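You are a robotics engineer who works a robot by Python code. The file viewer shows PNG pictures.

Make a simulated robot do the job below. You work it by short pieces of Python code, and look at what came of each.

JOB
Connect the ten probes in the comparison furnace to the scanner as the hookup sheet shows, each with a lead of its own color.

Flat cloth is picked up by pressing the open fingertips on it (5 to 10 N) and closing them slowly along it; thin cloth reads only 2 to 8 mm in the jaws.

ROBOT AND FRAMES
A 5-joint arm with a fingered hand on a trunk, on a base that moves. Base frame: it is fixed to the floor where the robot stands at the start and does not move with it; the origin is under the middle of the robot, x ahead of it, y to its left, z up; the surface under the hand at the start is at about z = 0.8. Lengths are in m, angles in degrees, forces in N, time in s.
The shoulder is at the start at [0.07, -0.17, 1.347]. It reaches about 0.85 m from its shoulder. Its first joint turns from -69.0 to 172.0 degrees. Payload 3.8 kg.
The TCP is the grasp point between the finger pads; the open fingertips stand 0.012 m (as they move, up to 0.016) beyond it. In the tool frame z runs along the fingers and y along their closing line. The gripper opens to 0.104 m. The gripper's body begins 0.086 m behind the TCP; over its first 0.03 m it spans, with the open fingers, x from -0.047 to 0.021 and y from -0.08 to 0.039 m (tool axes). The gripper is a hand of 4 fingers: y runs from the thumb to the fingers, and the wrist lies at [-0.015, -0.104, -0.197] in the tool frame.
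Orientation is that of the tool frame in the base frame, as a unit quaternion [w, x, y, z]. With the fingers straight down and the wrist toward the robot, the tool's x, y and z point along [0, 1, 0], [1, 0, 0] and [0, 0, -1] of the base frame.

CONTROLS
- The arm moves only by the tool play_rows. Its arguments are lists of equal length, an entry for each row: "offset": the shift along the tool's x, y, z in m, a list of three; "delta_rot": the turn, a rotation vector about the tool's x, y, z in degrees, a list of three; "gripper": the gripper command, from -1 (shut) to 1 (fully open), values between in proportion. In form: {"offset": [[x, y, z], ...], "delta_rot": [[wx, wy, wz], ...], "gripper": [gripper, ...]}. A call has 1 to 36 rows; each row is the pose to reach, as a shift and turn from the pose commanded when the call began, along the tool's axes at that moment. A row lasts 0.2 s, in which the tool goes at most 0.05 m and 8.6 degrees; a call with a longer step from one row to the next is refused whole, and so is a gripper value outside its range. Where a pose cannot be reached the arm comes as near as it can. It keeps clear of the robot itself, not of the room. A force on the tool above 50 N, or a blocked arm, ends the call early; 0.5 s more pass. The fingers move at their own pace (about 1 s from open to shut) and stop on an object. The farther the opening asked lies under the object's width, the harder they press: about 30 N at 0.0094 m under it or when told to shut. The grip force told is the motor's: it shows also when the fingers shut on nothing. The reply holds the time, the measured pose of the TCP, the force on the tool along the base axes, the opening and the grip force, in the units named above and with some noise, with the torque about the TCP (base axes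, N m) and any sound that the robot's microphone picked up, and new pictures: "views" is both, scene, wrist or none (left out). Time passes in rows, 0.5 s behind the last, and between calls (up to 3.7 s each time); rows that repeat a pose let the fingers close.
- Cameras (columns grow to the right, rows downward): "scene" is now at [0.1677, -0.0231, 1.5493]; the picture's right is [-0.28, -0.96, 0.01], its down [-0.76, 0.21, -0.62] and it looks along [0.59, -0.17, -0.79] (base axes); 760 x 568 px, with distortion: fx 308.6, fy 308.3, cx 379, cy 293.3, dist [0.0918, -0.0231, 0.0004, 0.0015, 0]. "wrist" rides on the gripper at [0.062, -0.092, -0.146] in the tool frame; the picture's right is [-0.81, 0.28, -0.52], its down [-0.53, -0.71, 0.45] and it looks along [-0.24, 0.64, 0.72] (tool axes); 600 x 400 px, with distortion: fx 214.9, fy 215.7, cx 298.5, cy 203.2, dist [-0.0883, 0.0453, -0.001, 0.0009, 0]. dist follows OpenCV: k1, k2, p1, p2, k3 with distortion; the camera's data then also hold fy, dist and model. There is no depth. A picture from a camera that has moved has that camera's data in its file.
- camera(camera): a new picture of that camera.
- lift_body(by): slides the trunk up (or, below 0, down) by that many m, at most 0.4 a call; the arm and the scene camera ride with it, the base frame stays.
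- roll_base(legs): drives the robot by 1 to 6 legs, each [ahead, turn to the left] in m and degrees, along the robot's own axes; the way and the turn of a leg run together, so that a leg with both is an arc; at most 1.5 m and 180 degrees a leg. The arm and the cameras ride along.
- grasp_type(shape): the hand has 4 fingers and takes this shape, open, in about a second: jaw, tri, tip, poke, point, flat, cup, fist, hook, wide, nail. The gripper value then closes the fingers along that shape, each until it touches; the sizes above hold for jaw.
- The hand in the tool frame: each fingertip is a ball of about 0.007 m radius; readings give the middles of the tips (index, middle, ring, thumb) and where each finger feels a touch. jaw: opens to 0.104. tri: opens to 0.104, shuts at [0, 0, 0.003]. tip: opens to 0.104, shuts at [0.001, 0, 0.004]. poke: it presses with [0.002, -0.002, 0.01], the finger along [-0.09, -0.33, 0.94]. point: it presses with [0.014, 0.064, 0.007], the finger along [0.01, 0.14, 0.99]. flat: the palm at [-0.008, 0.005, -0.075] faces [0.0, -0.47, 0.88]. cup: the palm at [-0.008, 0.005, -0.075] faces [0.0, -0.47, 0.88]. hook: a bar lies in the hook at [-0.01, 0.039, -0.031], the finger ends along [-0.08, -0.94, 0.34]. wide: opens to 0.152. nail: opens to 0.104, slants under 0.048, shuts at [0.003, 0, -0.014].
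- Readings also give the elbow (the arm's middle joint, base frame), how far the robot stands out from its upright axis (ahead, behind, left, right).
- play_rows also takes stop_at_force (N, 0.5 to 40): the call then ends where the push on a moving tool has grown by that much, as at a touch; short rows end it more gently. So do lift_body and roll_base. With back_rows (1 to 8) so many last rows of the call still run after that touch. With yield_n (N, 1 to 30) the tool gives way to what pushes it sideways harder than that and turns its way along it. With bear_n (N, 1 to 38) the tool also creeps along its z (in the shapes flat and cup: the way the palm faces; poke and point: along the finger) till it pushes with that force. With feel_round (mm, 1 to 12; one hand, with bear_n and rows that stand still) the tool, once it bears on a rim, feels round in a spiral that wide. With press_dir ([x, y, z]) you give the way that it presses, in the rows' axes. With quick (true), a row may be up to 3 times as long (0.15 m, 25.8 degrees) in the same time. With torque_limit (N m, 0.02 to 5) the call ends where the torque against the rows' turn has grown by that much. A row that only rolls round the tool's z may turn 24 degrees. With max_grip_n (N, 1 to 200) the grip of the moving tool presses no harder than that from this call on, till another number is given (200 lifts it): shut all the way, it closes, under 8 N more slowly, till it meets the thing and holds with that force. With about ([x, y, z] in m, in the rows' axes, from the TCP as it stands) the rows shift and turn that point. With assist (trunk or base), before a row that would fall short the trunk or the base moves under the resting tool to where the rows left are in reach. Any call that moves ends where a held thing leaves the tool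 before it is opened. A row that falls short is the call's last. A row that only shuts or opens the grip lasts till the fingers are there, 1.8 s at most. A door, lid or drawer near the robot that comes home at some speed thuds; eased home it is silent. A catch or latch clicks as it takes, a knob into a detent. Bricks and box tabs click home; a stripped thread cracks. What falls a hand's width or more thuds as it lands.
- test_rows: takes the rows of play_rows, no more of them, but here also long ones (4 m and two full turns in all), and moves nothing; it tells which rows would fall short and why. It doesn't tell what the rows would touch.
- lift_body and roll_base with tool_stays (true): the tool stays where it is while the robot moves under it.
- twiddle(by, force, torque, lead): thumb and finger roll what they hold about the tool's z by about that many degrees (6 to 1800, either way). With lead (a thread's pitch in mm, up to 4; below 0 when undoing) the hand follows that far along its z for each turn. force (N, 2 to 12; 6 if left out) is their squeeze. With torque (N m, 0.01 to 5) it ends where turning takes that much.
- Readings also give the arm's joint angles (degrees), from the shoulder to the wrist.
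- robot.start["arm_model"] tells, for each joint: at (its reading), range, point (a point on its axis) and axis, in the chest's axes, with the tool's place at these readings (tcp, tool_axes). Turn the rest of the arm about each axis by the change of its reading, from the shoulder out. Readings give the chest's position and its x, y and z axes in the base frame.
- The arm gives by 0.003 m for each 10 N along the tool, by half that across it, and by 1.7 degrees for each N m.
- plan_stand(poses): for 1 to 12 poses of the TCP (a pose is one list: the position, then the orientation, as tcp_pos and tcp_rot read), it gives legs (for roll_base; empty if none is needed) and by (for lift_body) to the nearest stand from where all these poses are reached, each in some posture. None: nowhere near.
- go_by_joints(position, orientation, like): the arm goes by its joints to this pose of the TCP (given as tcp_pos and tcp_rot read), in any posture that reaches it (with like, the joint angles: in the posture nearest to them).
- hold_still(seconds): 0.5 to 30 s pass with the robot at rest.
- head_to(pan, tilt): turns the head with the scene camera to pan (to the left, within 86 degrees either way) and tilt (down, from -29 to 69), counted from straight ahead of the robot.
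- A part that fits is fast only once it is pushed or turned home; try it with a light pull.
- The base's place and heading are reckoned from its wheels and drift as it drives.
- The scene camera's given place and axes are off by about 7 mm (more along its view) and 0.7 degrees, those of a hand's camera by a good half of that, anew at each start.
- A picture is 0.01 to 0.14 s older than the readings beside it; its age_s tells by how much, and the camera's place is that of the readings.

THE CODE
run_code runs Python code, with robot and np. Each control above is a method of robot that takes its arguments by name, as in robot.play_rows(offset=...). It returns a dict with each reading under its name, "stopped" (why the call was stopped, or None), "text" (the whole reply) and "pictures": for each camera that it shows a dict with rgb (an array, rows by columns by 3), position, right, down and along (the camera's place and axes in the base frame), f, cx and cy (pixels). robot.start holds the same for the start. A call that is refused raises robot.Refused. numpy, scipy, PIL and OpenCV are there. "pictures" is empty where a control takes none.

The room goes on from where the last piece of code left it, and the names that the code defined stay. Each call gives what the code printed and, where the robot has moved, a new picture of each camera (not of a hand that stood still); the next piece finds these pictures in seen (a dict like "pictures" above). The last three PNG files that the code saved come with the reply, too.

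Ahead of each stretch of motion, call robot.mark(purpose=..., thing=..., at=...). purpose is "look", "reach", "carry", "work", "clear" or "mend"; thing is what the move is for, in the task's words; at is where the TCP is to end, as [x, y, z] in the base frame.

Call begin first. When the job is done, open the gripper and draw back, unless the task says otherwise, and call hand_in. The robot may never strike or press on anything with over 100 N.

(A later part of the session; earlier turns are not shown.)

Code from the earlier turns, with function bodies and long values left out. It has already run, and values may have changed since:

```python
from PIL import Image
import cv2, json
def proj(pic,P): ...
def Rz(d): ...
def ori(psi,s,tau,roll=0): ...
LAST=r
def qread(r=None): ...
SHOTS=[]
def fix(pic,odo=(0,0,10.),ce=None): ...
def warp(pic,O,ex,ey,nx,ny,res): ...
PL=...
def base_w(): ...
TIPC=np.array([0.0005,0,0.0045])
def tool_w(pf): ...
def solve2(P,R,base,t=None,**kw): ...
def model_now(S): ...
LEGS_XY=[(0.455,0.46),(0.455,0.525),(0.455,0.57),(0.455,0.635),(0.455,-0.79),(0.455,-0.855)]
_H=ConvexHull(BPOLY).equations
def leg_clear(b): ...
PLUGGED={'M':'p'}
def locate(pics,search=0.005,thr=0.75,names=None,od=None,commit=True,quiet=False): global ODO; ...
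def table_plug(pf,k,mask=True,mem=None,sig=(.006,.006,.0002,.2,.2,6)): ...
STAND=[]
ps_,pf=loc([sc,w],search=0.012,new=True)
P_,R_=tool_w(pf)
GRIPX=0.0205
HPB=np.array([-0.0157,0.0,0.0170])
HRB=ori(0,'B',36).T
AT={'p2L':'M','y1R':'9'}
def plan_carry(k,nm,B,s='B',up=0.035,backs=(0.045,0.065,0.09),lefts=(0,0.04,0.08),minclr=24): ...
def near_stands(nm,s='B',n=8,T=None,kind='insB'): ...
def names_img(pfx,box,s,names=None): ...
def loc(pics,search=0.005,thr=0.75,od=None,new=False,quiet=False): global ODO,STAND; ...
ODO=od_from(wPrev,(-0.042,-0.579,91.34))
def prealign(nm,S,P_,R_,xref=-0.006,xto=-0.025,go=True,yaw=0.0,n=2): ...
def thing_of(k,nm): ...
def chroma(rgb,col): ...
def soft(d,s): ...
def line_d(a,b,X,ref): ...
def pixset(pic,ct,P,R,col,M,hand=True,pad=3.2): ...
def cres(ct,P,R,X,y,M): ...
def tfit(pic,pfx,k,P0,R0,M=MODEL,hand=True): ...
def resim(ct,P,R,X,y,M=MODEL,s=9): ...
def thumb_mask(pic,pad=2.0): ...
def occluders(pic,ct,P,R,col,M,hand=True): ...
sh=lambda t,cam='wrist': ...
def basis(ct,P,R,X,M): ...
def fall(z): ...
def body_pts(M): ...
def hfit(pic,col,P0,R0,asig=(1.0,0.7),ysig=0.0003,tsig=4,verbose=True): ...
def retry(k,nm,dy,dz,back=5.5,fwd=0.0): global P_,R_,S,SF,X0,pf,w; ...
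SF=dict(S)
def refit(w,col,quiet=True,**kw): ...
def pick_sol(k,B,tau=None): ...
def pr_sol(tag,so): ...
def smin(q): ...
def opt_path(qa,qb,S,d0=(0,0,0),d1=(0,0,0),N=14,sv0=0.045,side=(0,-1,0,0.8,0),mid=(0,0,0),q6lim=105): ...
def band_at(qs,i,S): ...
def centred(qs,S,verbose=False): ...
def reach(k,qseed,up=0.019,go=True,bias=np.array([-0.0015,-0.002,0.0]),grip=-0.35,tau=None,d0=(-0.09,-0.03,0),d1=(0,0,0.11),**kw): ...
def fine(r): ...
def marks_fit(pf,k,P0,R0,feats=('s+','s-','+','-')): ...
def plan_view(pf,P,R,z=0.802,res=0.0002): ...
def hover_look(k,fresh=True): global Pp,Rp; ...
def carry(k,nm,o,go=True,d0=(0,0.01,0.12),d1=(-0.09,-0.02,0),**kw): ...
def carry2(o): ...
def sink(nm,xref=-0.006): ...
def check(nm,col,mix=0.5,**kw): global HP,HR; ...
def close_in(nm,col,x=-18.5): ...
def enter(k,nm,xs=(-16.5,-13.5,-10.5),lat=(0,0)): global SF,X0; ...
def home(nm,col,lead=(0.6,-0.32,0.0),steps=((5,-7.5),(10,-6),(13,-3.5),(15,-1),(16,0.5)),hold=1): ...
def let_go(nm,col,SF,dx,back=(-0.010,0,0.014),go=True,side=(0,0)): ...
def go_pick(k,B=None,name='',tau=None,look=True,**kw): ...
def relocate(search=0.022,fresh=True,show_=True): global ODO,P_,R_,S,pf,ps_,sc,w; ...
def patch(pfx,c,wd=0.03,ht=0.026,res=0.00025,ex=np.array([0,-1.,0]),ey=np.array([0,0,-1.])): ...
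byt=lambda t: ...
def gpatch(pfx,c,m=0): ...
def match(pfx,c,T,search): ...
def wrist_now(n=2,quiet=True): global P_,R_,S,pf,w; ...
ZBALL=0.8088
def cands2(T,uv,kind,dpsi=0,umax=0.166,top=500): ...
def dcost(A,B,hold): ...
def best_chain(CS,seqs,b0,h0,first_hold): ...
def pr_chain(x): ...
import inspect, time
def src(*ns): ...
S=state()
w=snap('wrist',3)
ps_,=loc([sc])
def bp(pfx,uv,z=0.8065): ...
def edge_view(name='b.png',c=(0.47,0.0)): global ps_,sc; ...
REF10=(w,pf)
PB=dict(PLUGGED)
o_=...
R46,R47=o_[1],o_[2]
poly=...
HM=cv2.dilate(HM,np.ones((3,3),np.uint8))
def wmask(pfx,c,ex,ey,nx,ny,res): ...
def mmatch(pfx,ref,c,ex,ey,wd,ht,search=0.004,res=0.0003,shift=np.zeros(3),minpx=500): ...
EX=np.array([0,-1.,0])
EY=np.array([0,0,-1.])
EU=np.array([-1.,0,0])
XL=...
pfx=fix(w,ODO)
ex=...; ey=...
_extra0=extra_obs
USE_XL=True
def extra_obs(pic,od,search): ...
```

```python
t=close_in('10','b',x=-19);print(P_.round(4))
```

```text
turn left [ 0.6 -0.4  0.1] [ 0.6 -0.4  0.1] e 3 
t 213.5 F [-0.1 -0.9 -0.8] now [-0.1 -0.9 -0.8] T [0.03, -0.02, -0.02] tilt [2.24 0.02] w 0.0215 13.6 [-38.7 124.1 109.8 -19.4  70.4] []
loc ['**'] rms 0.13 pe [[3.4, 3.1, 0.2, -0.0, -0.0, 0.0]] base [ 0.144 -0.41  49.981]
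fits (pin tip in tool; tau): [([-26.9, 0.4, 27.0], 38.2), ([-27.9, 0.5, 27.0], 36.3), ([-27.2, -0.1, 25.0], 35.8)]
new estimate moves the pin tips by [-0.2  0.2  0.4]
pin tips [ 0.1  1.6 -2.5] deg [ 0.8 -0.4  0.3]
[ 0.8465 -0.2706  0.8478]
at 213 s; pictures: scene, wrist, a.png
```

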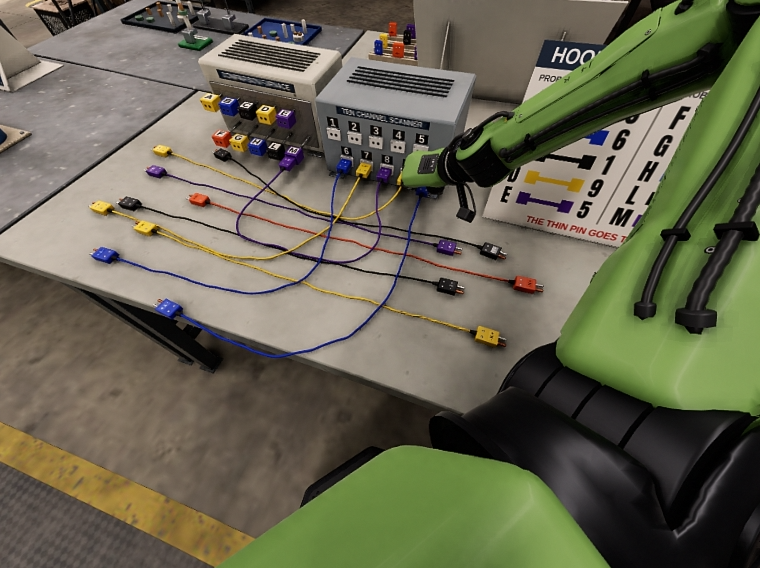

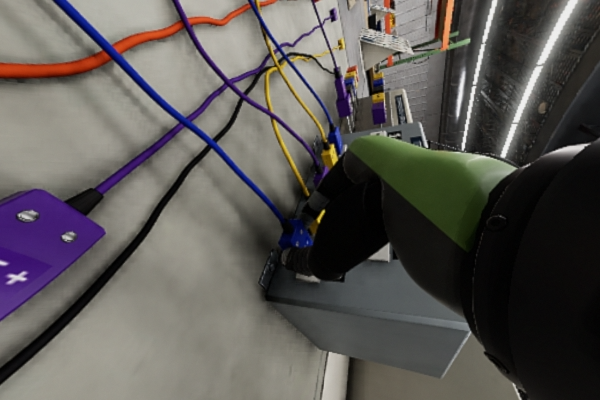

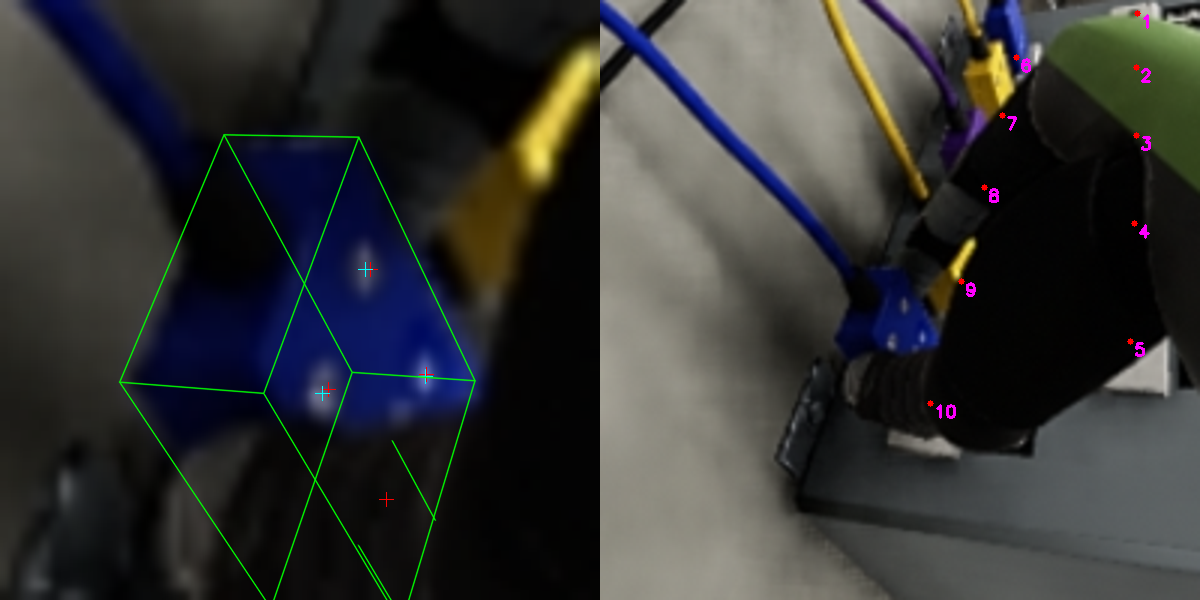

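```python
ODO=REF10[0]['od'].copy();STAND=[g for g in STAND if g[0][0] is not w]
pfx=fix(w,ODO);print(tool_w(pfx)[0].round(4),LAST['tcp_pos'],model_now(S)[0].round(4))
for n_,c,ex,ey,wd,ht in XL: print(n_,[None if m is None else (round(float(m[0])*1e3,2),round(float(m[1])*1e3,2),round(m[2],2)) for m in (mmatch(pfx,R46,c,ex,ey,wd,ht,minpx=300),mmatch(pfx,R47,c,ex,ey,wd,ht,minpx=300))])
ims=[np.ascontiguousarray(warp(x,np.array([0.888,-0.27,0.87]),EX,EY,450,700,0.00022)) for x in (R47,pfx)]
M=wmask(pfx,np.array([0.888,-0.27,0.87]),EX,EY,450,700,0.00022);i3=ims[1].copy();i3[~M]=(i3[~M]*0.5+[80,0,0]).astype(np.uint8)
Image.fromarray(np.hstack(ims+[i3])).save('b.png')
```

```text
[ 0.8421 -0.2743  0.8476] [0.7598, -0.4642, 0.849] [ 0.8426 -0.2729  0.8481]
plate10 [(1.85, 2.03, 0.92), (1.79, 2.2, 0.95)]
block10 [(1.66, 1.7, 0.9), (1.5, 1.31, 0.9)]
plate5 [None, None]
block5 [(1.19, -1.2, 0.98), (1.26, 1.63, 0.99)]
foot [(-0.18, 3.47, 0.72), (3.05, 3.19, 0.72)]
corner [(2.12, 1.84, 0.91), (1.67, 1.62, 0.88)]
at 213 s; pictures: b.png
```

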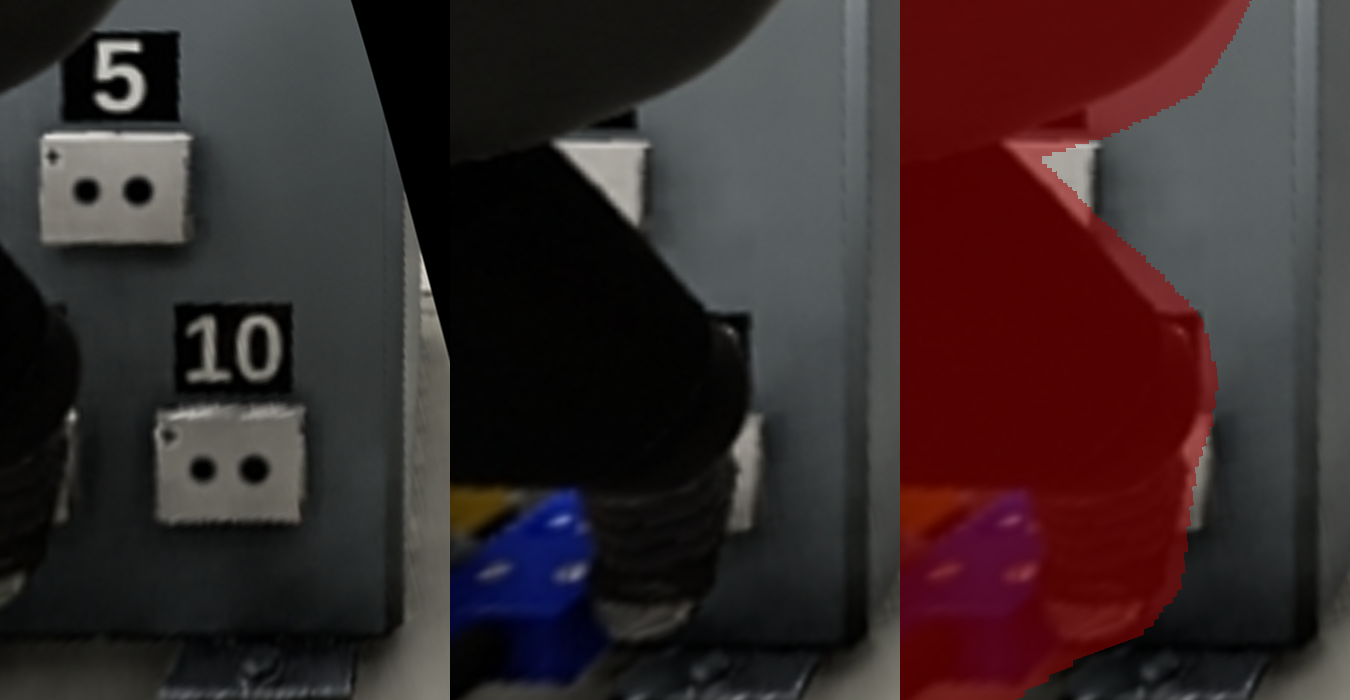

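```python
ids=[i for i in range(105,len(SHOTS)) if SHOTS[i]['cam']=='wrist'];print(ids,[SHOTS[i]['read']['clock'] for i in ids])
mx=np.max([SHOTS[i]['rgb'].astype(float).mean(2) for i in ids],0)
HM0=HM.copy();core=cv2.erode(HM0,np.ones((9,9),np.uint8))
HM=(((mx<68)&(HM0>0))|(core>0)).astype(np.uint8);HM[245:272,278:300]|=HM0[245:272,278:300]&cv2.erode(HM0,np.ones((3,3),np.uint8))[245:272,278:300]
HM=cv2.dilate(HM,np.array([[0,1,0],[1,1,1],[0,1,0]],np.uint8));HM[:2]=1;HM[-2:]=1;HM[:,:2]=1;HM[:,-2:]=1
wp=[SHOTS[i] for i in ids if 'pose' in SHOTS[i] and SHOTS[i]['read']['clock']<213][-1];RP=dict(wp,**wp['pose']);print(wp['id'],tool_w(RP)[0].round(4))
for n_,c,ex,ey,wd,ht in XL: print(n_,[None if m is None else (round(float(m[0])*1e3,2),round(float(m[1])*1e3,2),round(m[2],2)) for m in [mmatch(pfx,R,c,ex,ey,wd,ht,minpx=300) for R in (R46,R47,RP)]])
M=wmask(pfx,np.array([0.888,-0.27,0.87]),EX,EY,450,700,0.00022);i3=ims[1].copy();i3[~M]=(i3[~M]*0.5+[80,0,0]).astype(np.uint8)
Image.fromarray(np.hstack([warp(RP,np.array([0.888,-0.27,0.87]),EX,EY,450,700,0.00022),ims[1],i3])).save('b.png')
```

```text
[105, 107, 110, 112, 113, 114, 116, 117] [208.3, 208.3, 209.7, 211.5, 211.5, 212.8, 212.8, 213.5]
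116 [ 0.8353 -0.2701  0.8534]
plate10 [(1.7, 2.04, 0.98), (1.74, 2.1, 0.98), (1.56, 2.05, 0.99)]
block10 [(1.54, 1.7, 0.91), (1.62, 1.49, 0.89), (1.48, 1.59, 0.92)]
plate5 [(2.38, 1.9, 0.96), (2.11, 1.97, 0.97), (1.93, 2.19, 0.98)]
block5 [(1.13, 1.9, 0.97), (1.3, 2.05, 0.97), (1.23, 1.97, 0.97)]
foot [(-0.18, 3.47, 0.71), (3.02, 3.2, 0.72), (2.26, 3.09, 0.85)]
corner [(2.12, 1.84, 0.91), (1.67, 1.62, 0.88), (1.9, 1.46, 0.87)]
at 213 s; pictures: b.png
```

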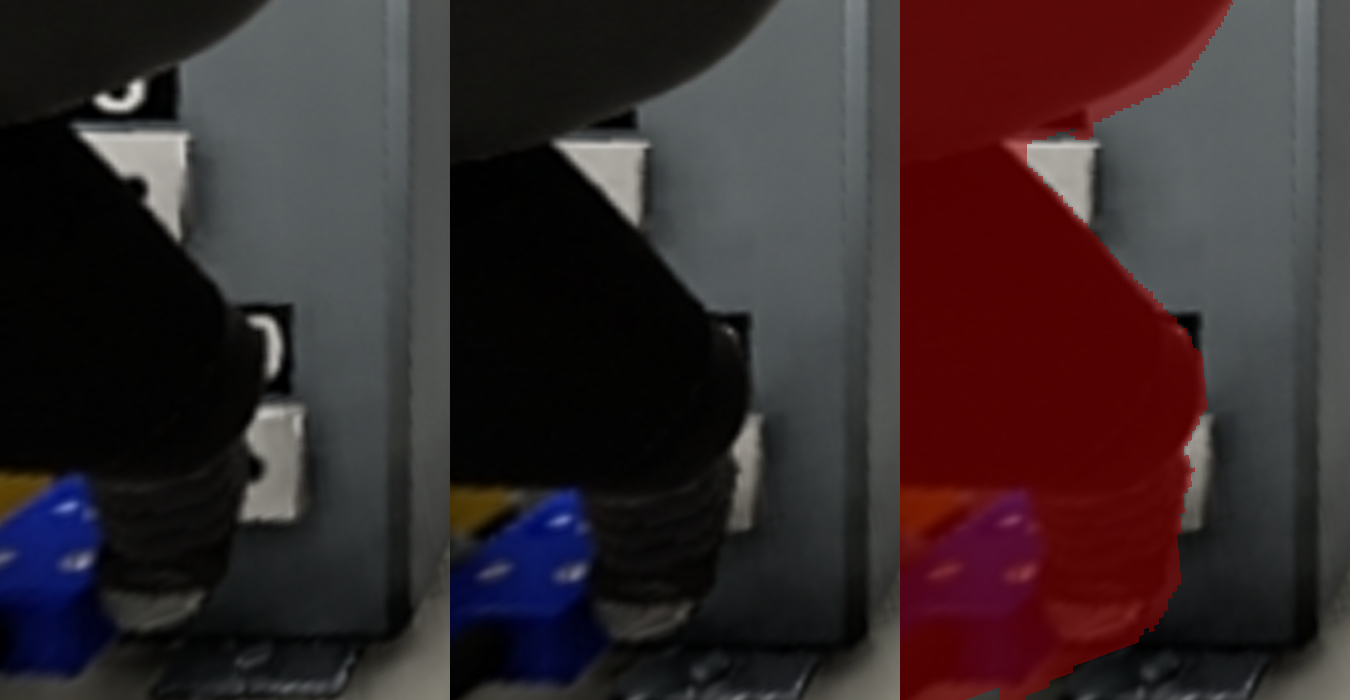

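```python
REFS=[R46,R47,RP]
def extra_obs(pic,od,search):
    out=_extra0(pic,od,search)
    if USE_XL and pic['cam']=='wrist' and 0.015<pic['read']['grip_width']<0.03:
        pfx=fix(pic,od);Pt=tool_w(pfx)[0]
        if Pt[0]>0.8 and Pt[1]<-0.23:
            got=[]
            for n_,c,ex,ey,wd,ht in XL[:4]+XL[5:]:
                if any(np.linalg.norm(o[1]-c)<0.012 for o in out) or (n_=='block10' and '10' in PLUGGED): continue
                ms=[m for m in [mmatch(pfx,R,c,ex,ey,wd,ht,0.0045,minpx=300) for R in REFS] if m and m[2]>0.86]
                if len(ms)>1 and np.ptp(np.array(ms)[:,:2],axis=0).max()<0.0007: got.append((c,ex,ey,np.mean(ms,0)))
            if got:
                md=np.median([g[3][:2] for g in got],0);out+=[(pic,c,proj(pfx,c+ex*m[0]+ey*m[1])) for c,ex,ey,m in got if abs(m[:2]-md).max()<0.0009]
    return out
t=check('10','b',0.0);print(P_.round(4),model_now(S)[0].round(4))
```

```text
loc ['*****'] rms 0.13 pe [[-0.4, 1.0, 1.8, 0.0, -0.0, 0.0]] base [ 0.142 -0.41  49.923]
fits (pin tip in tool; tau): [([-26.9, 0.3, 27.0], 38.2), ([-27.8, 0.5, 27.0], 36.4), ([-27.2, -0.0, 25.0], 35.9)]
new estimate moves the pin tips by [-0.2  0.1  0.2]
pin tips [-4.8 -0.8 -0.7] deg [ 0.9 -0.4  0.2]
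[ 0.8417 -0.2729  0.8496] [ 0.8426 -0.2725  0.8481]
at 213 s; pictures: scene, wrist, a.png
```

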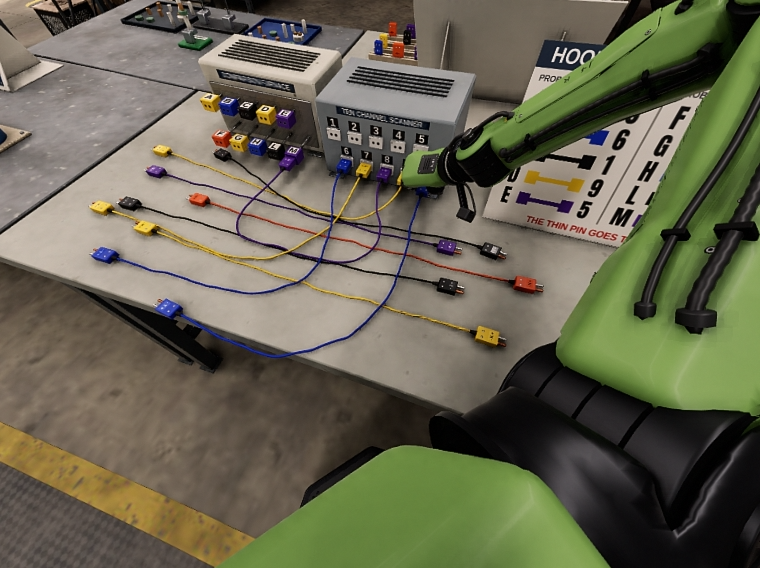

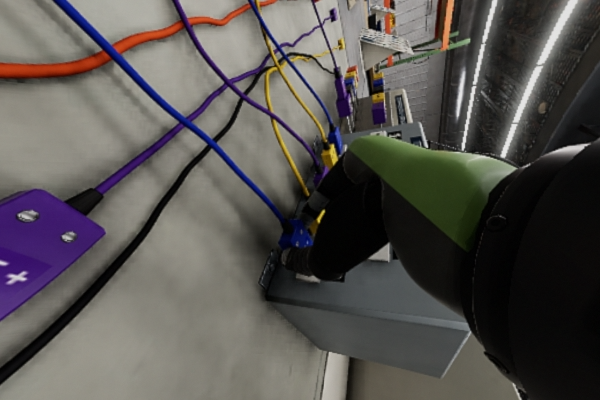

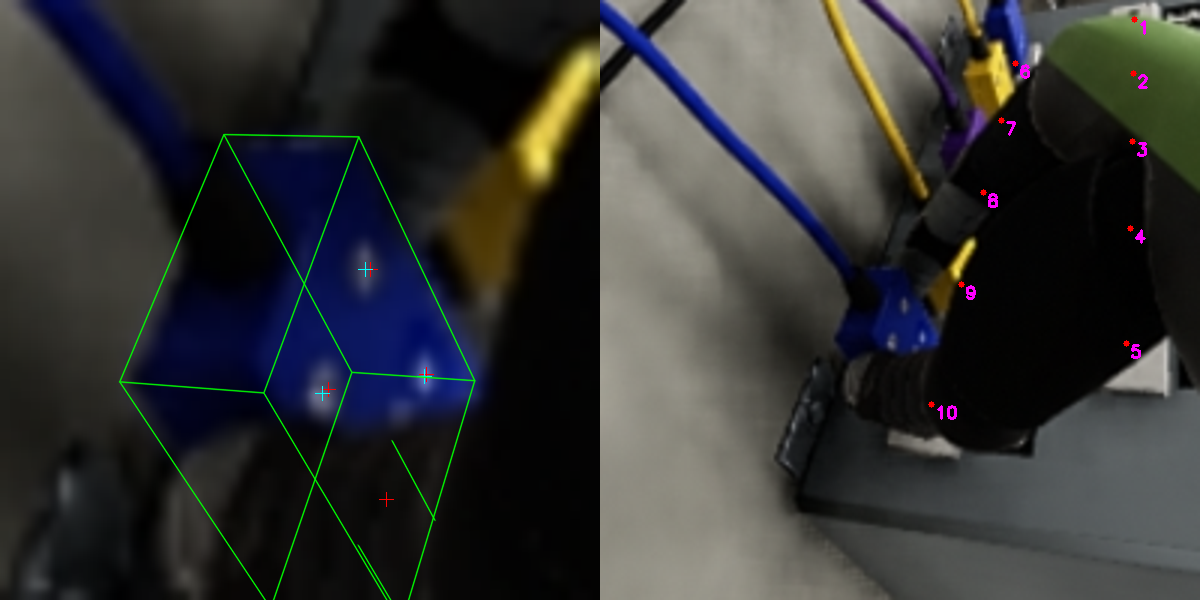

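```python
ok=enter('b2R','10',xs=(-17,-13.5,-10.5),lat=(-0.2,0.3));print(ok,P_.round(4),model_now(S)[0].round(4))
Image.fromarray(names_img(pf,(200,130,400,330),3)).save('a.png')
```

```text
turn left [ 0.7 -0.5  0.2] [ 0.3 -0.2  0.1] e 5 
t 214.3 F [-0.2 -0.3 -1.2] now [-0.2 -0.3 -1.2] T [-0.01, 0.01, -0.05] tilt [2.22 0.01] w 0.0215 12.5 [-39.4 125.6 107.6 -17.2  71.8] []
face [-11.7   0.7   0.4] F [-0.2 -0.3 -1.2]
True [ 0.8498 -0.2713  0.8509] [ 0.852  -0.2724  0.8494]
at 214 s; pictures: scene, wrist, a.png
```

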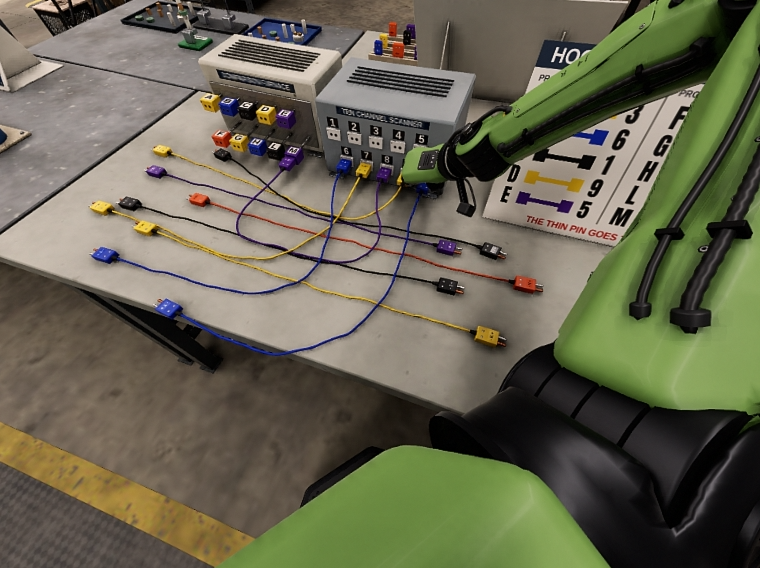

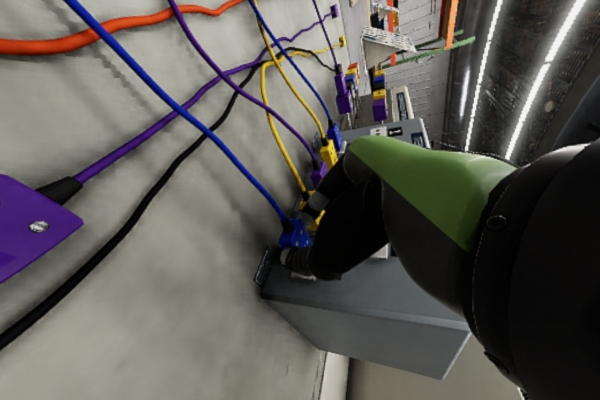

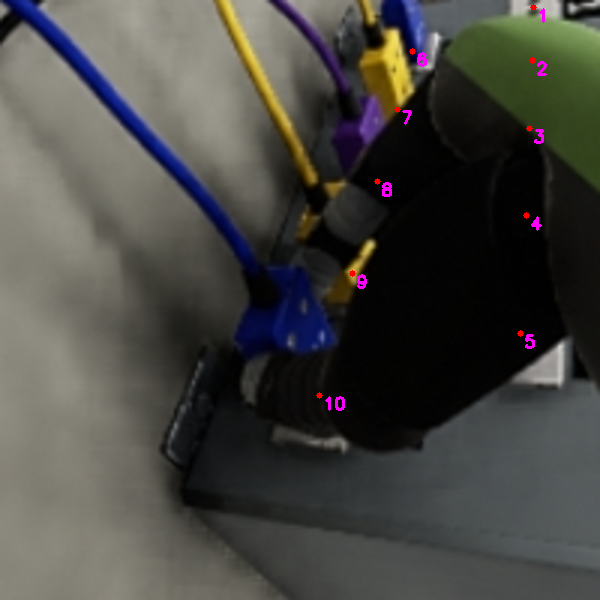

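```python
X0=-11.3
snapd=home('10','b',lead=(0.6,-0.33,-0.02));print('snap',snapd)
```

```text
t 215.6 F [-15.8   4.1   0.6] now [-15.8   4.1   0.6] T [0.07, 0.03, 0.12] tilt [ 2.08 -0.04] w 0.0201 30.1 [-40.6 126.2 103.2 -12.6  72.4] ['heard: snap']
tips [[0.7, 18.2, 3.6], [1.8, -15.3, 1.1]] in socket frame [[-18.5, 15.5, 2.3], [-20.6, -18.0, 4.0]]
depth: face at 1.8 mm side [-0.1 -0.2] deg [-0.  -1.1  0.2] rms 0.19
force [-15.8   4.1   0.6] moment at the pins [ 0.036 -0.032 -0.02 ]
snap True
at 216 s; pictures: scene, wrist, a.png
```

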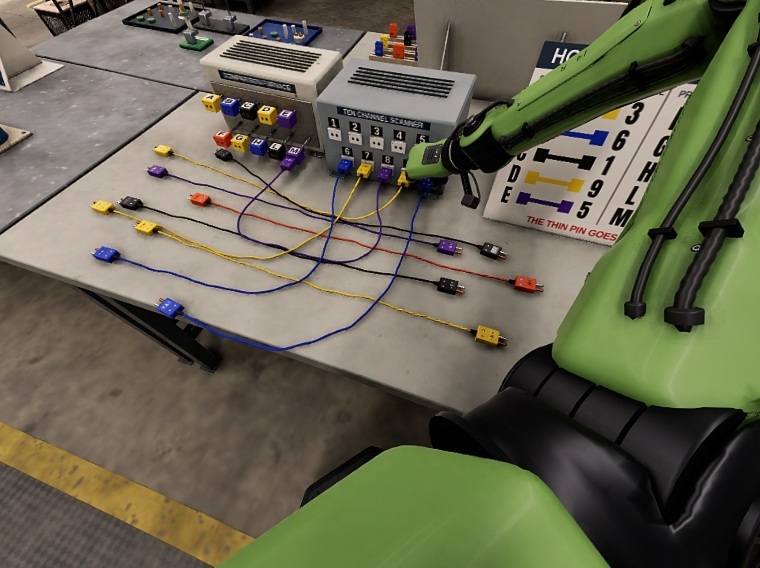

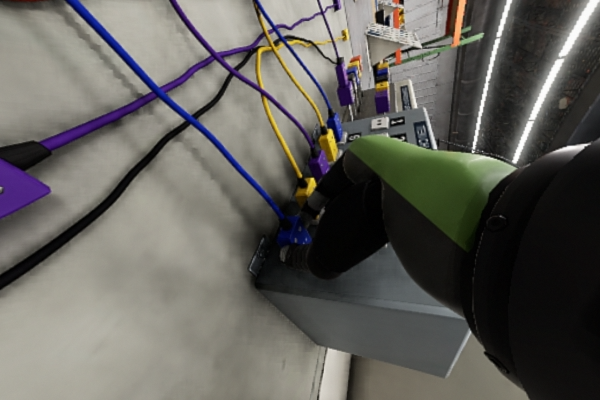

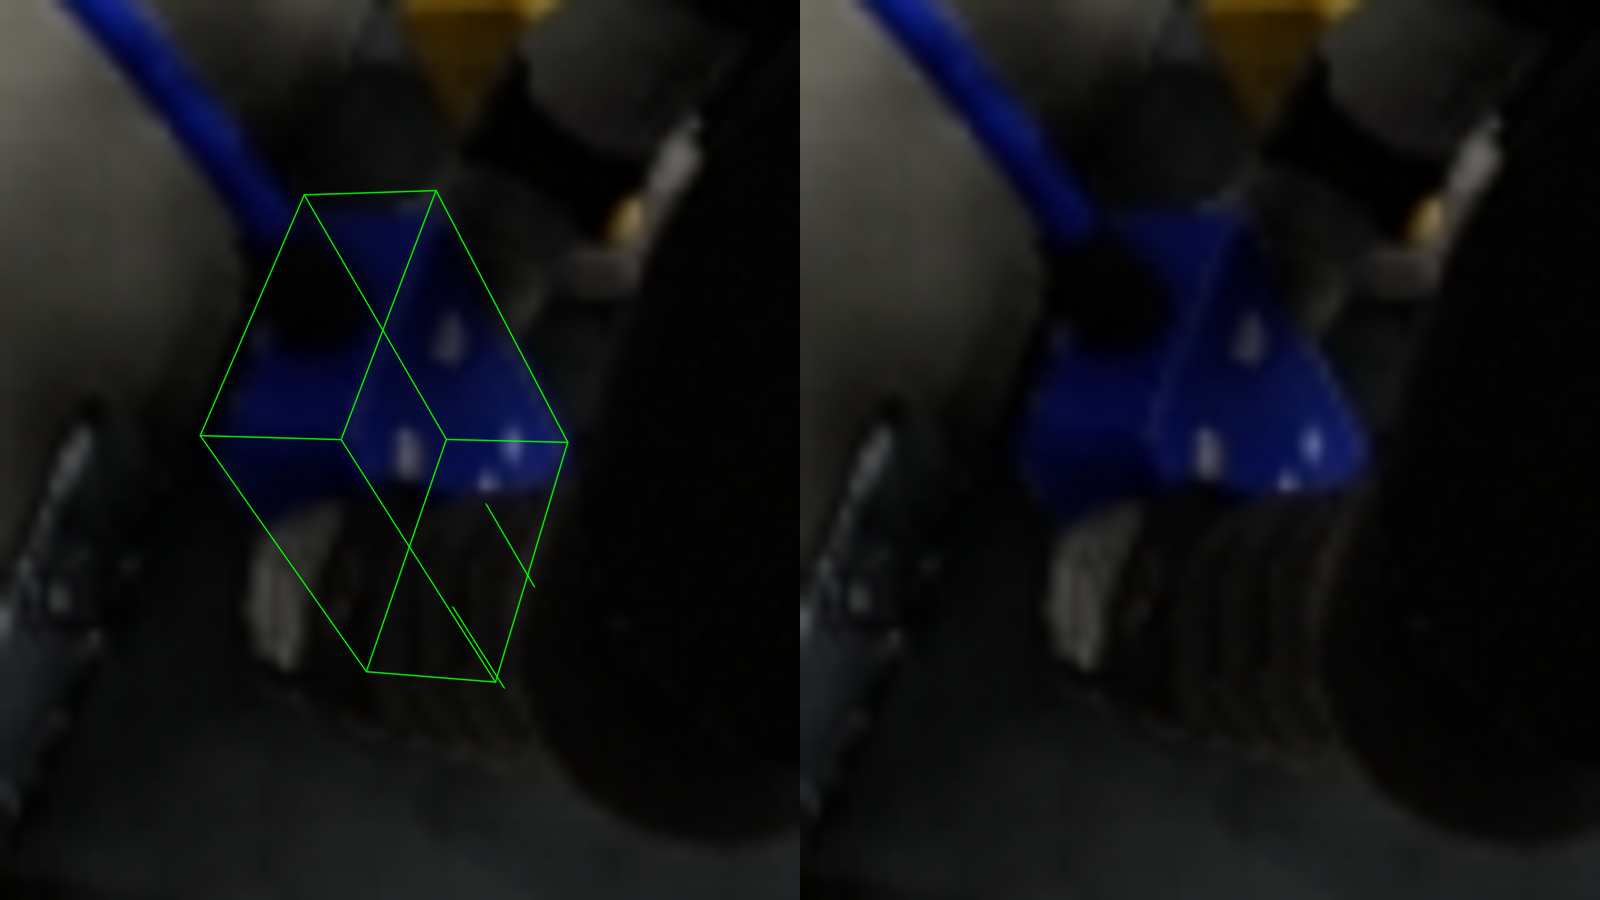

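```python
r=let_go('10','b',SF,0.012);AT['b2R']='10';HP,HR=HPB.copy(),HRB.copy();edge_view()
for kk in ('b2L',):
    PL[kk]=(0.4235,0.088,84)
    Pa,Ra=table_plug(ps_,kk)
print(PL['b2L'])
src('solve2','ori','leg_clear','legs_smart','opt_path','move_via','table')
```

```text
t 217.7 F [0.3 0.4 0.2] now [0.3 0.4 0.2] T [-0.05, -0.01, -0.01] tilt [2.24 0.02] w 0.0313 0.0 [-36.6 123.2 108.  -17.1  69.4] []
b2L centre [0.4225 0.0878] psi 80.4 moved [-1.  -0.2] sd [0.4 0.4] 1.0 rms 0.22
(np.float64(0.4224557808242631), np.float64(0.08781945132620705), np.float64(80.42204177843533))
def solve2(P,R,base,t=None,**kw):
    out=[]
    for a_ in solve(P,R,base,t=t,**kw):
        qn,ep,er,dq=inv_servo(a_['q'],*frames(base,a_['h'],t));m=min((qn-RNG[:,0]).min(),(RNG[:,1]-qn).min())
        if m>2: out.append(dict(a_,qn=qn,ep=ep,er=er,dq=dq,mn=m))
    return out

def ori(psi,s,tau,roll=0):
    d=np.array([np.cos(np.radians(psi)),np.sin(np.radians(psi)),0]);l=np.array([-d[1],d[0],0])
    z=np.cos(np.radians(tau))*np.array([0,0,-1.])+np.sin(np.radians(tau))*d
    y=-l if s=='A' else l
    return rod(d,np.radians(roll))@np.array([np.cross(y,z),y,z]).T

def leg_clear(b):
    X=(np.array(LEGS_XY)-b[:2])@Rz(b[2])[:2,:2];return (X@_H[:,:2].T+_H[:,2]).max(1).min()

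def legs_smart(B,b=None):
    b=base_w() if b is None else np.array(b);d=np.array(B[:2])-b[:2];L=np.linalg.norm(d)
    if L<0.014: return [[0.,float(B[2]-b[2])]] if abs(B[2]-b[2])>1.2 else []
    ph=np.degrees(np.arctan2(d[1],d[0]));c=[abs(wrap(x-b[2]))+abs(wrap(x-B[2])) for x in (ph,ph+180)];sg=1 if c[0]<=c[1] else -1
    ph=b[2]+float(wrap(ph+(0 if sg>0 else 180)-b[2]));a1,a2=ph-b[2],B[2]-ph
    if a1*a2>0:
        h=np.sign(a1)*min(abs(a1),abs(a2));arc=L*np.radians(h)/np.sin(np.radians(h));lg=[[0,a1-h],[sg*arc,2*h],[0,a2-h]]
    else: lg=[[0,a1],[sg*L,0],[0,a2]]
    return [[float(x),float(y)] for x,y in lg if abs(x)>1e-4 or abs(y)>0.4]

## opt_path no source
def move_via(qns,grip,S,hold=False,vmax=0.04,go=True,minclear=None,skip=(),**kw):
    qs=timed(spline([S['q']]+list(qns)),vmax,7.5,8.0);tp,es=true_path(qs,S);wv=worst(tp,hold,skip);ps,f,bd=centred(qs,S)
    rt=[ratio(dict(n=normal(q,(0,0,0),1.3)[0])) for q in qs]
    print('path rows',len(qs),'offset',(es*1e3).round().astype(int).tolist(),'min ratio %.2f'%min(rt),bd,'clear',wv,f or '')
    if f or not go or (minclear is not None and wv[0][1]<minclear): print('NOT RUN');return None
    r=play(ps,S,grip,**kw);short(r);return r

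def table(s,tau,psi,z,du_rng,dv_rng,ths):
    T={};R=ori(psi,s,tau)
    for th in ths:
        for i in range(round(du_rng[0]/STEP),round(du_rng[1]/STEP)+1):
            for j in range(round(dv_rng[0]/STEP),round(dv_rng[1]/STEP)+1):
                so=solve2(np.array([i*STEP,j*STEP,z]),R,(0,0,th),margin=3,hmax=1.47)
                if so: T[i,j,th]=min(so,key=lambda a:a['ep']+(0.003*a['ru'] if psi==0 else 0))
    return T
at 218 s; pictures: scene, wrist, b.png
```

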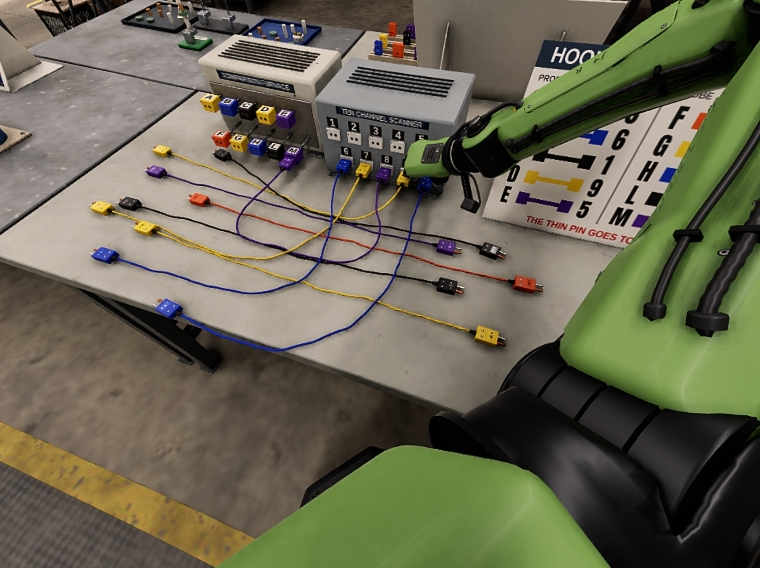

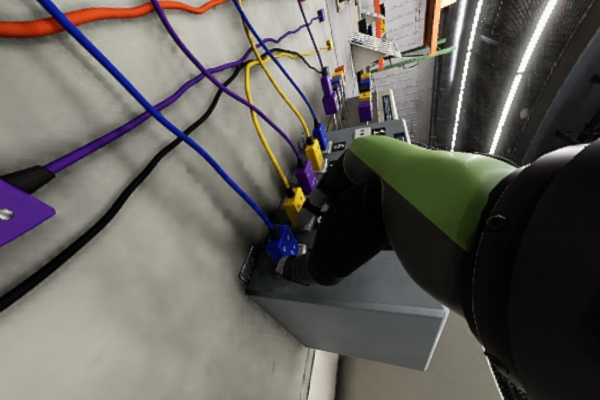

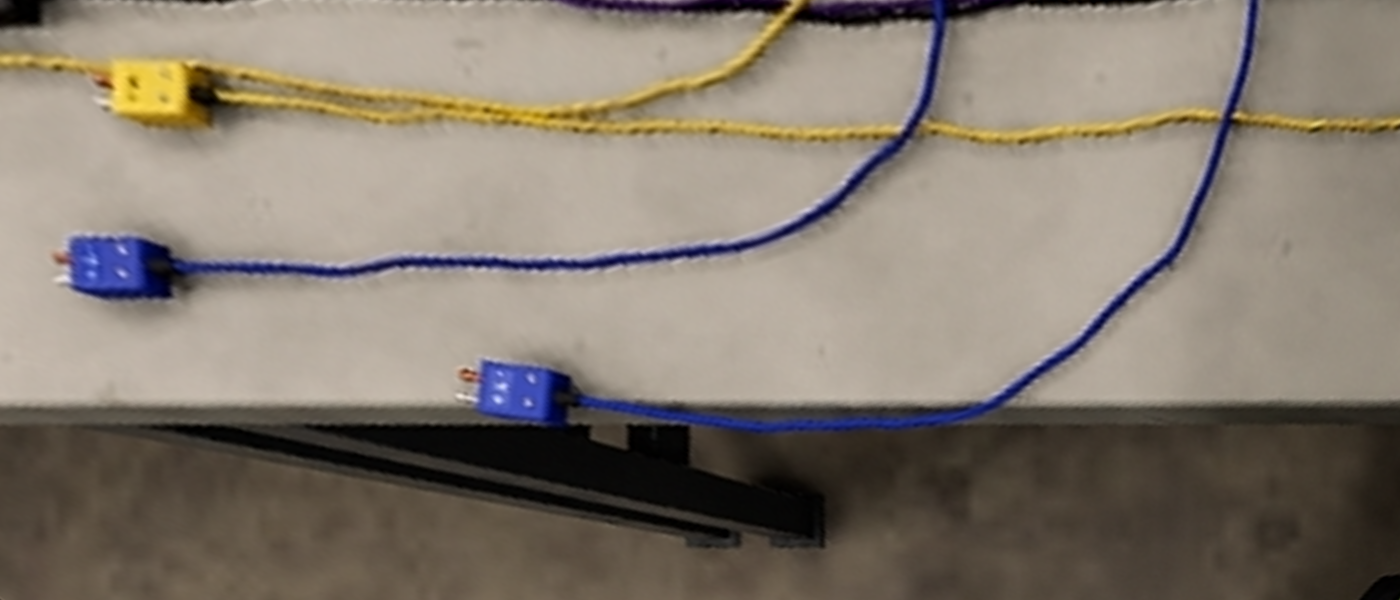

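```python
t0=time.time()
def pick_sol2(k,B,s,tau):
    u,v,psi=PL[k];R=ori(psi,s,tau);c=np.array([u,v,ZBALL])+Rz(psi)[:,0]*(0.0175-GRIPX)
    return solve2(c-R@TIPC,R,np.array(B,float),margin=3,hmax=1.47)
res=[]
for ub in (0.165,0.12,0.07):
  for vb in np.arange(-0.70,-0.24,0.04):
    for th in range(50,141,10):
        B=(ub,vb,th)
        if leg_clear(np.array(B))<0.04: continue
        for a_ in pick_sol2('b2L',B,'B',37): res.append((B,a_))
print(time.time()-t0,len(res))
for B,a_ in res[:60]: print(np.round(B,3),'lc %.3f'%leg_clear(np.array(B)),end=' ');pr_sol('',[a_])
print(LEGS_XY,base_w(),qread())
```

```text
1.7117233276367188 138
[  0.165  -0.62  130.   ] lc 0.042  e 29 h 1.277 ru 1.5 ratio 0.12 m 26 [-40.  75.  75.  15.  21.]
[  0.165  -0.62  140.   ] lc 0.056  e 39 h 1.362 ru 0.3 ratio 0.20 m 31 [-35.  59.  54.  27.  11.]
[  0.165  -0.58  110.   ] lc 0.048  e 9 h 1.090 ru 7.3 ratio 0.06 m 30 [-36. 111. 100.   6.  44.]
[  0.165  -0.58  120.   ] lc 0.052  e 17 h 1.216 ru 7.8 ratio 0.05 m 25 [-41.  87.  92.   6.  27.]
[  0.165  -0.58  130.   ] lc 0.072  e 28 h 1.318 ru 1.3 ratio 0.16 m 26 [-40.  67.  77.  13.  13.]
[  0.165  -0.58  140.   ] lc 0.082  e 39 h 1.402 ru 0.4 ratio 0.24 m 32 [-34.  53.  52.  28.   4.]
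[  0.165  -0.54  110.   ] lc 0.069  e 6 h 1.139 ru 28.7 ratio 0.02 m 27 [-39. 103. 106.  -0.  36.]
[  0.165  -0.54  120.   ] lc 0.087  e 16 h 1.254 ru 5.2 ratio 0.08 m 24 [-42.  79.  95.   3.  19.]
[  0.165  -0.54  130.   ] lc 0.103  e 28 h 1.355 ru 1.1 ratio 0.20 m 26 [-40.  60.  77.  13.   6.]
[  0.165  -0.54  140.   ] lc 0.108  e 38 h 1.439 ru 0.5 ratio 0.27 m 34 [-32.  46.  49.  30.  -2.]
[  0.165  -0.5   100.   ] lc 0.100  e 5 h 1.030 ru 12.2 ratio 0.05 m 25 [-30. 122. 115.   1.  50.]
[  0.165  -0.5   110.   ] lc 0.097  e 4 h 1.179 ru 23.4 ratio 0.02 m 25 [-41.  94. 110.  -5.  27.]
[  0.165  -0.5   120.   ] lc 0.121  e 15 h 1.289 ru 3.8 ratio 0.11 m 23 [-43.  71.  97.   1.  11.]
[  0.165  -0.5   130.   ] lc 0.134  e 27 h 1.388 ru 0.8 ratio 0.25 m 26 [-40.  53.  76.  14.  -1.]
[  0.165  -0.46  100.   ] lc 0.127  e 7 h 1.088 ru 23.5 ratio 0.03 m 23 [-35. 113. 121.  -7.  40.]
[  0.165  -0.46  110.   ] lc 0.134  e 4 h 1.215 ru 11.0 ratio 0.05 m 23 [-43.  86. 113.  -7.  18.]
[  0.165  -0.46  120.   ] lc 0.156  e 14 h 1.320 ru 2.9 ratio 0.15 m 22 [-44.  64.  97.   1.   3.]
[  0.165  -0.46  130.   ] lc 0.164  e 27 h 1.419 ru 0.6 ratio 0.30 m 26 [-40.  47.  74.  16.  -8.]
[  0.165  -0.42  100.   ] lc 0.155  e 9 h 1.132 ru 14.8 ratio 0.05 m 19 [-39. 103. 125. -12.  30.]
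[  0.165  -0.42  110.   ] lc 0.172  e 4 h 1.247 ru 7.8 ratio 0.08 m 20 [-46.  77. 114.  -9.   9.]
[  0.165  -0.42  120.   ] lc 0.190  e 13 h 1.349 ru 2.3 ratio 0.19 m 20 [-46.  56.  97.   2.  -5.]
[  0.165  -0.42  130.   ] lc 0.195  e 27 h 1.447 ru 0.4 ratio 0.36 m 26 [-40.  41.  71.  19. -14.]
[ 0.165 -0.38  90.   ] lc 0.192  e 19 h 1.015 ru 37.4 ratio 0.02 m 10 [-26. 125. 134.  -7.  48.]
[  0.165  -0.38  100.   ] lc 0.182  e 11 h 1.169 ru 10.7 ratio 0.07 m 16 [-43.  94. 128. -16.  19.]
[  0.165  -0.38  110.   ] lc 0.209  e 4 h 1.275 ru 6.2 ratio 0.10 m 18 [-48.  69. 115.  -9.   0.]
[  0.165  -0.38  120.   ] lc 0.225  e 13 h 1.374 ru 1.9 ratio 0.23 m 19 [-47.  50.  96.   4. -12.]
[ 0.165 -0.34  90.   ] lc 0.224  e 19 h 1.078 ru 13.0 ratio 0.06 m 5 [-35. 113. 139. -16.  34.]
[  0.165  -0.34  100.   ] lc 0.219  e 12 h 1.201 ru 9.2 ratio 0.08 m 15 [-48.  84. 129. -17.   8.]
[  0.165  -0.34  110.   ] lc 0.247  e 3 h 1.301 ru 5.2 ratio 0.12 m 15 [-51.  61. 115.  -7.  -8.]
[  0.165  -0.34  120.   ] lc 0.260  e 13 h 1.396 ru 1.5 ratio 0.27 m 17 [-49.  43.  94.   7. -18.]
[  0.165  -0.3   100.   ] lc 0.258  e 12 h 1.230 ru 8.6 ratio 0.09 m 14 [-52.  74. 130. -16.  -2.]
[  0.165  -0.3   110.   ] lc 0.285  e 1 h 1.323 ru 4.5 ratio 0.14 m 12 [-54.  53. 114.  -5. -15.]
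[  0.165  -0.3   120.   ] lc 0.294  e 12 h 1.413 ru 1.3 ratio 0.31 m 16 [-50.  38.  93.  10. -23.]
[  0.165  -0.26  100.   ] lc 0.297  e 12 h 1.256 ru 8.7 ratio 0.09 m 10 [-56.  65. 129. -14. -12.]
[  0.165  -0.26  110.   ] lc 0.322  e 1 h 1.340 ru 4.0 ratio 0.15 m 9 [-57.  47. 113.  -2. -22.]
[  0.165  -0.26  120.   ] lc 0.329  e 12 h 1.426 ru 1.2 ratio 0.36 m 14 [-52.  33.  91.  13. -29.]
[  0.12  -0.66 120.  ] lc 0.049  e 27 h 1.133 ru 0.9 ratio 0.09 m 27 [-39.  99.  75.  23.  39.]
[  0.12  -0.66 130.  ] lc 0.046  e 36 h 1.236 ru 0.3 ratio 0.12 m 26 [-40.  81.  63.  27.  26.]
[  0.12  -0.66 140.  ] lc 0.065  e 43 h 1.308 ru 1.5 ratio 0.17 m 30 [-36.  66.  44.  37.  18.]
[  0.12  -0.62 110.  ] lc 0.063  e 16 h 1.053 ru 2.0 ratio 0.11 m 31 [-35. 113.  87.  20.  47.]
[  0.12  -0.62 120.  ] lc 0.065  e 25 h 1.188 ru 2.1 ratio 0.07 m 26 [-40.  91.  80.  18.  31.]
[  0.12  -0.62 130.  ] lc 0.071  e 34 h 1.284 ru 0.0 ratio 0.14 m 26 [-40.  73.  66.  24.  19.]
[  0.12  -0.62 140.  ] lc 0.091  e 42 h 1.354 ru 1.3 ratio 0.19 m 31 [-35.  60.  45.  36.  11.]
[  0.12  -0.58 110.  ] lc 0.085  e 14 h 1.117 ru 4.7 ratio 0.06 m 28 [-38. 105.  93.  12.  38.]
[  0.12  -0.58 120.  ] lc 0.081  e 23 h 1.234 ru 2.7 ratio 0.07 m 25 [-41.  84.  84.  14.  23.]
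[  0.12  -0.58 130.  ] lc 0.101  e 34 h 1.326 ru 0.2 ratio 0.16 m 26 [-40.  66.  68.  22.  12.]
[  0.12  -0.58 140.  ] lc 0.117  e 42 h 1.394 ru 1.2 ratio 0.21 m 32 [-34.  53.  43.  37.   5.]
[  0.12  -0.54 100.  ] lc 0.105  e 3 h 1.003 ru 4.2 ratio 0.10 m 24 [-30. 123. 102.  15.  51.]
[  0.12  -0.54 110.  ] lc 0.107  e 12 h 1.167 ru 11.9 ratio 0.03 m 26 [-40.  97.  98.   7.  30.]
[  0.12  -0.54 120.  ] lc 0.109  e 22 h 1.274 ru 2.4 ratio 0.10 m 24 [-42.  77.  86.  12.  16.]
[  0.12  -0.54 130.  ] lc 0.132  e 33 h 1.362 ru 0.1 ratio 0.20 m 26 [-40.  60.  68.  22.   6.]
[  0.12  -0.54 140.  ] lc 0.142  e 41 h 1.429 ru 1.3 ratio 0.23 m 33 [-33.  48.  41.  39.  -1.]
[  0.12  -0.5  100.  ] lc 0.133  e 1 h 1.078 ru 9.8 ratio 0.05 m 31 [-35. 113. 109.   6.  41.]
[  0.12  -0.5  110.  ] lc 0.129  e 11 h 1.209 ru 12.4 ratio 0.03 m 24 [-42.  89. 101.   4.  22.]
[  0.12  -0.5  120.  ] lc 0.144  e 21 h 1.309 ru 2.0 ratio 0.13 m 23 [-43.  69.  87.  11.   9.]
[  0.12  -0.5  130.  ] lc 0.162  e 32 h 1.395 ru 0.1 ratio 0.23 m 26 [-40.  54.  67.  23.  -1.]
[  0.12  -0.5  140.  ] lc 0.168  e 40 h 1.459 ru 1.4 ratio 0.24 m 35 [-31.  42.  37.  41.  -6.]
[  0.12  -0.46 100.  ] lc 0.160  e 0 h 1.131 ru 41.5 ratio 0.01 m 27 [-39. 105. 113.  -0.  31.]
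[  0.12  -0.46 110.  ] lc 0.151  e 10 h 1.245 ru 7.5 ratio 0.06 m 22 [-44.  82. 103.   2.  14.]
[  0.12  -0.46 120.  ] lc 0.178  e 20 h 1.340 ru 1.6 ratio 0.16 m 22 [-44.  63.  88.  11.   2.]
[(0.455, 0.46), (0.455, 0.525), (0.455, 0.57), (0.455, 0.635), (0.455, -0.79), (0.455, -0.855)] [ 0.1419 -0.4106 49.9191] [-36.6 123.2 108.  -17.1  69.4]
at 218 s; pictures: none, as the robot has not moved
```

```python
print(LAST['text'])
print(robot.start['text'][:3000])
PL['b2X']=PL['b2L']
b=base_w()
for th in range(108,126,3): pr_sol(th,pick_sol('b2X',(b[0],b[1],th)))
print(_H.round(3))
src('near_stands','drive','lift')
```

```text
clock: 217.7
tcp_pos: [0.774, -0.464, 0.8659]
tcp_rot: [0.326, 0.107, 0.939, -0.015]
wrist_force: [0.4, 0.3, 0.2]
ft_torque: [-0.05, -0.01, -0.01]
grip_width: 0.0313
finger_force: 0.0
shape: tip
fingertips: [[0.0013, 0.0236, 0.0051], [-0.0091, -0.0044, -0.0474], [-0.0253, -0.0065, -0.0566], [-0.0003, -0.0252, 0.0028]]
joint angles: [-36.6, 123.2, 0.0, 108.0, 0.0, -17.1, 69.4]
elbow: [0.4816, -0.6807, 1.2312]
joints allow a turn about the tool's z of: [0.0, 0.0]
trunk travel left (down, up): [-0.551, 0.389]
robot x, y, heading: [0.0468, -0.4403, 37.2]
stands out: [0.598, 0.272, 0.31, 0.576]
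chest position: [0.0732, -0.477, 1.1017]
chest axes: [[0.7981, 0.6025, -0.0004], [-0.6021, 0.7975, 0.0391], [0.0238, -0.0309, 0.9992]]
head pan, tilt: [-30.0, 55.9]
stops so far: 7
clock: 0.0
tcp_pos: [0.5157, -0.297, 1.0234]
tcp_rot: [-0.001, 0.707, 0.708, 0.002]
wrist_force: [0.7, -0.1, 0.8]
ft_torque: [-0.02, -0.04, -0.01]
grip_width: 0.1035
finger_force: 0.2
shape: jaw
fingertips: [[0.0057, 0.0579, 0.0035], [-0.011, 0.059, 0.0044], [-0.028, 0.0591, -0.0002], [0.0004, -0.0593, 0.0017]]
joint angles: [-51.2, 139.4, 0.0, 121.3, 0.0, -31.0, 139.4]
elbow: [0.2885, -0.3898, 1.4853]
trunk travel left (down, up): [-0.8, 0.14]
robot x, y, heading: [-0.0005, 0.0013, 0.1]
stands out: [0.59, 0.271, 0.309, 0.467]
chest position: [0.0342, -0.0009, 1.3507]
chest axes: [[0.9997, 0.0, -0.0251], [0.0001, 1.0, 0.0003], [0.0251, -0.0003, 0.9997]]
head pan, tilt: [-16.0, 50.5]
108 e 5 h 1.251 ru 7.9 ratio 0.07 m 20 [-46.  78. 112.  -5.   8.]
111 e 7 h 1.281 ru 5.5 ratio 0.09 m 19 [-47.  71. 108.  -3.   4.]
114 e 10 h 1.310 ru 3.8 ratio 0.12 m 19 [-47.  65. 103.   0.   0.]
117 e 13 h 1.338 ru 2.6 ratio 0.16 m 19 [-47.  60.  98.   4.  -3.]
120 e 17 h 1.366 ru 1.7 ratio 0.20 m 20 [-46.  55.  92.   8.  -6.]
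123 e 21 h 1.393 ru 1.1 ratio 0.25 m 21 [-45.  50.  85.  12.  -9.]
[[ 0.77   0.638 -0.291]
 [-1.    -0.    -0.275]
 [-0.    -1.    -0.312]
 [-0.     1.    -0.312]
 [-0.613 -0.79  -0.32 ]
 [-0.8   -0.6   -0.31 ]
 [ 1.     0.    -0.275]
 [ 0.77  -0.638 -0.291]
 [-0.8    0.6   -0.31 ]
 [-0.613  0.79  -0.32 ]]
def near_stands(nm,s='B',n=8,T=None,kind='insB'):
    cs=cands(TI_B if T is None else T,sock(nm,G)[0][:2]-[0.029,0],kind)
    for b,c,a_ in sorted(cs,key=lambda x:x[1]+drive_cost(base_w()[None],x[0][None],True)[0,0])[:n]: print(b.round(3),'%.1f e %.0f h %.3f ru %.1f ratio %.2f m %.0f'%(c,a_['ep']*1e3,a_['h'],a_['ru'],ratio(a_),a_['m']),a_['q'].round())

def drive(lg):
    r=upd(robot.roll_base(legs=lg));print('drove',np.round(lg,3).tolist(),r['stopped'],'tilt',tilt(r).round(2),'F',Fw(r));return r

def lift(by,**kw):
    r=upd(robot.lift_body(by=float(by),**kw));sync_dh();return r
at 218 s; pictures: none, as the robot has not moved
```

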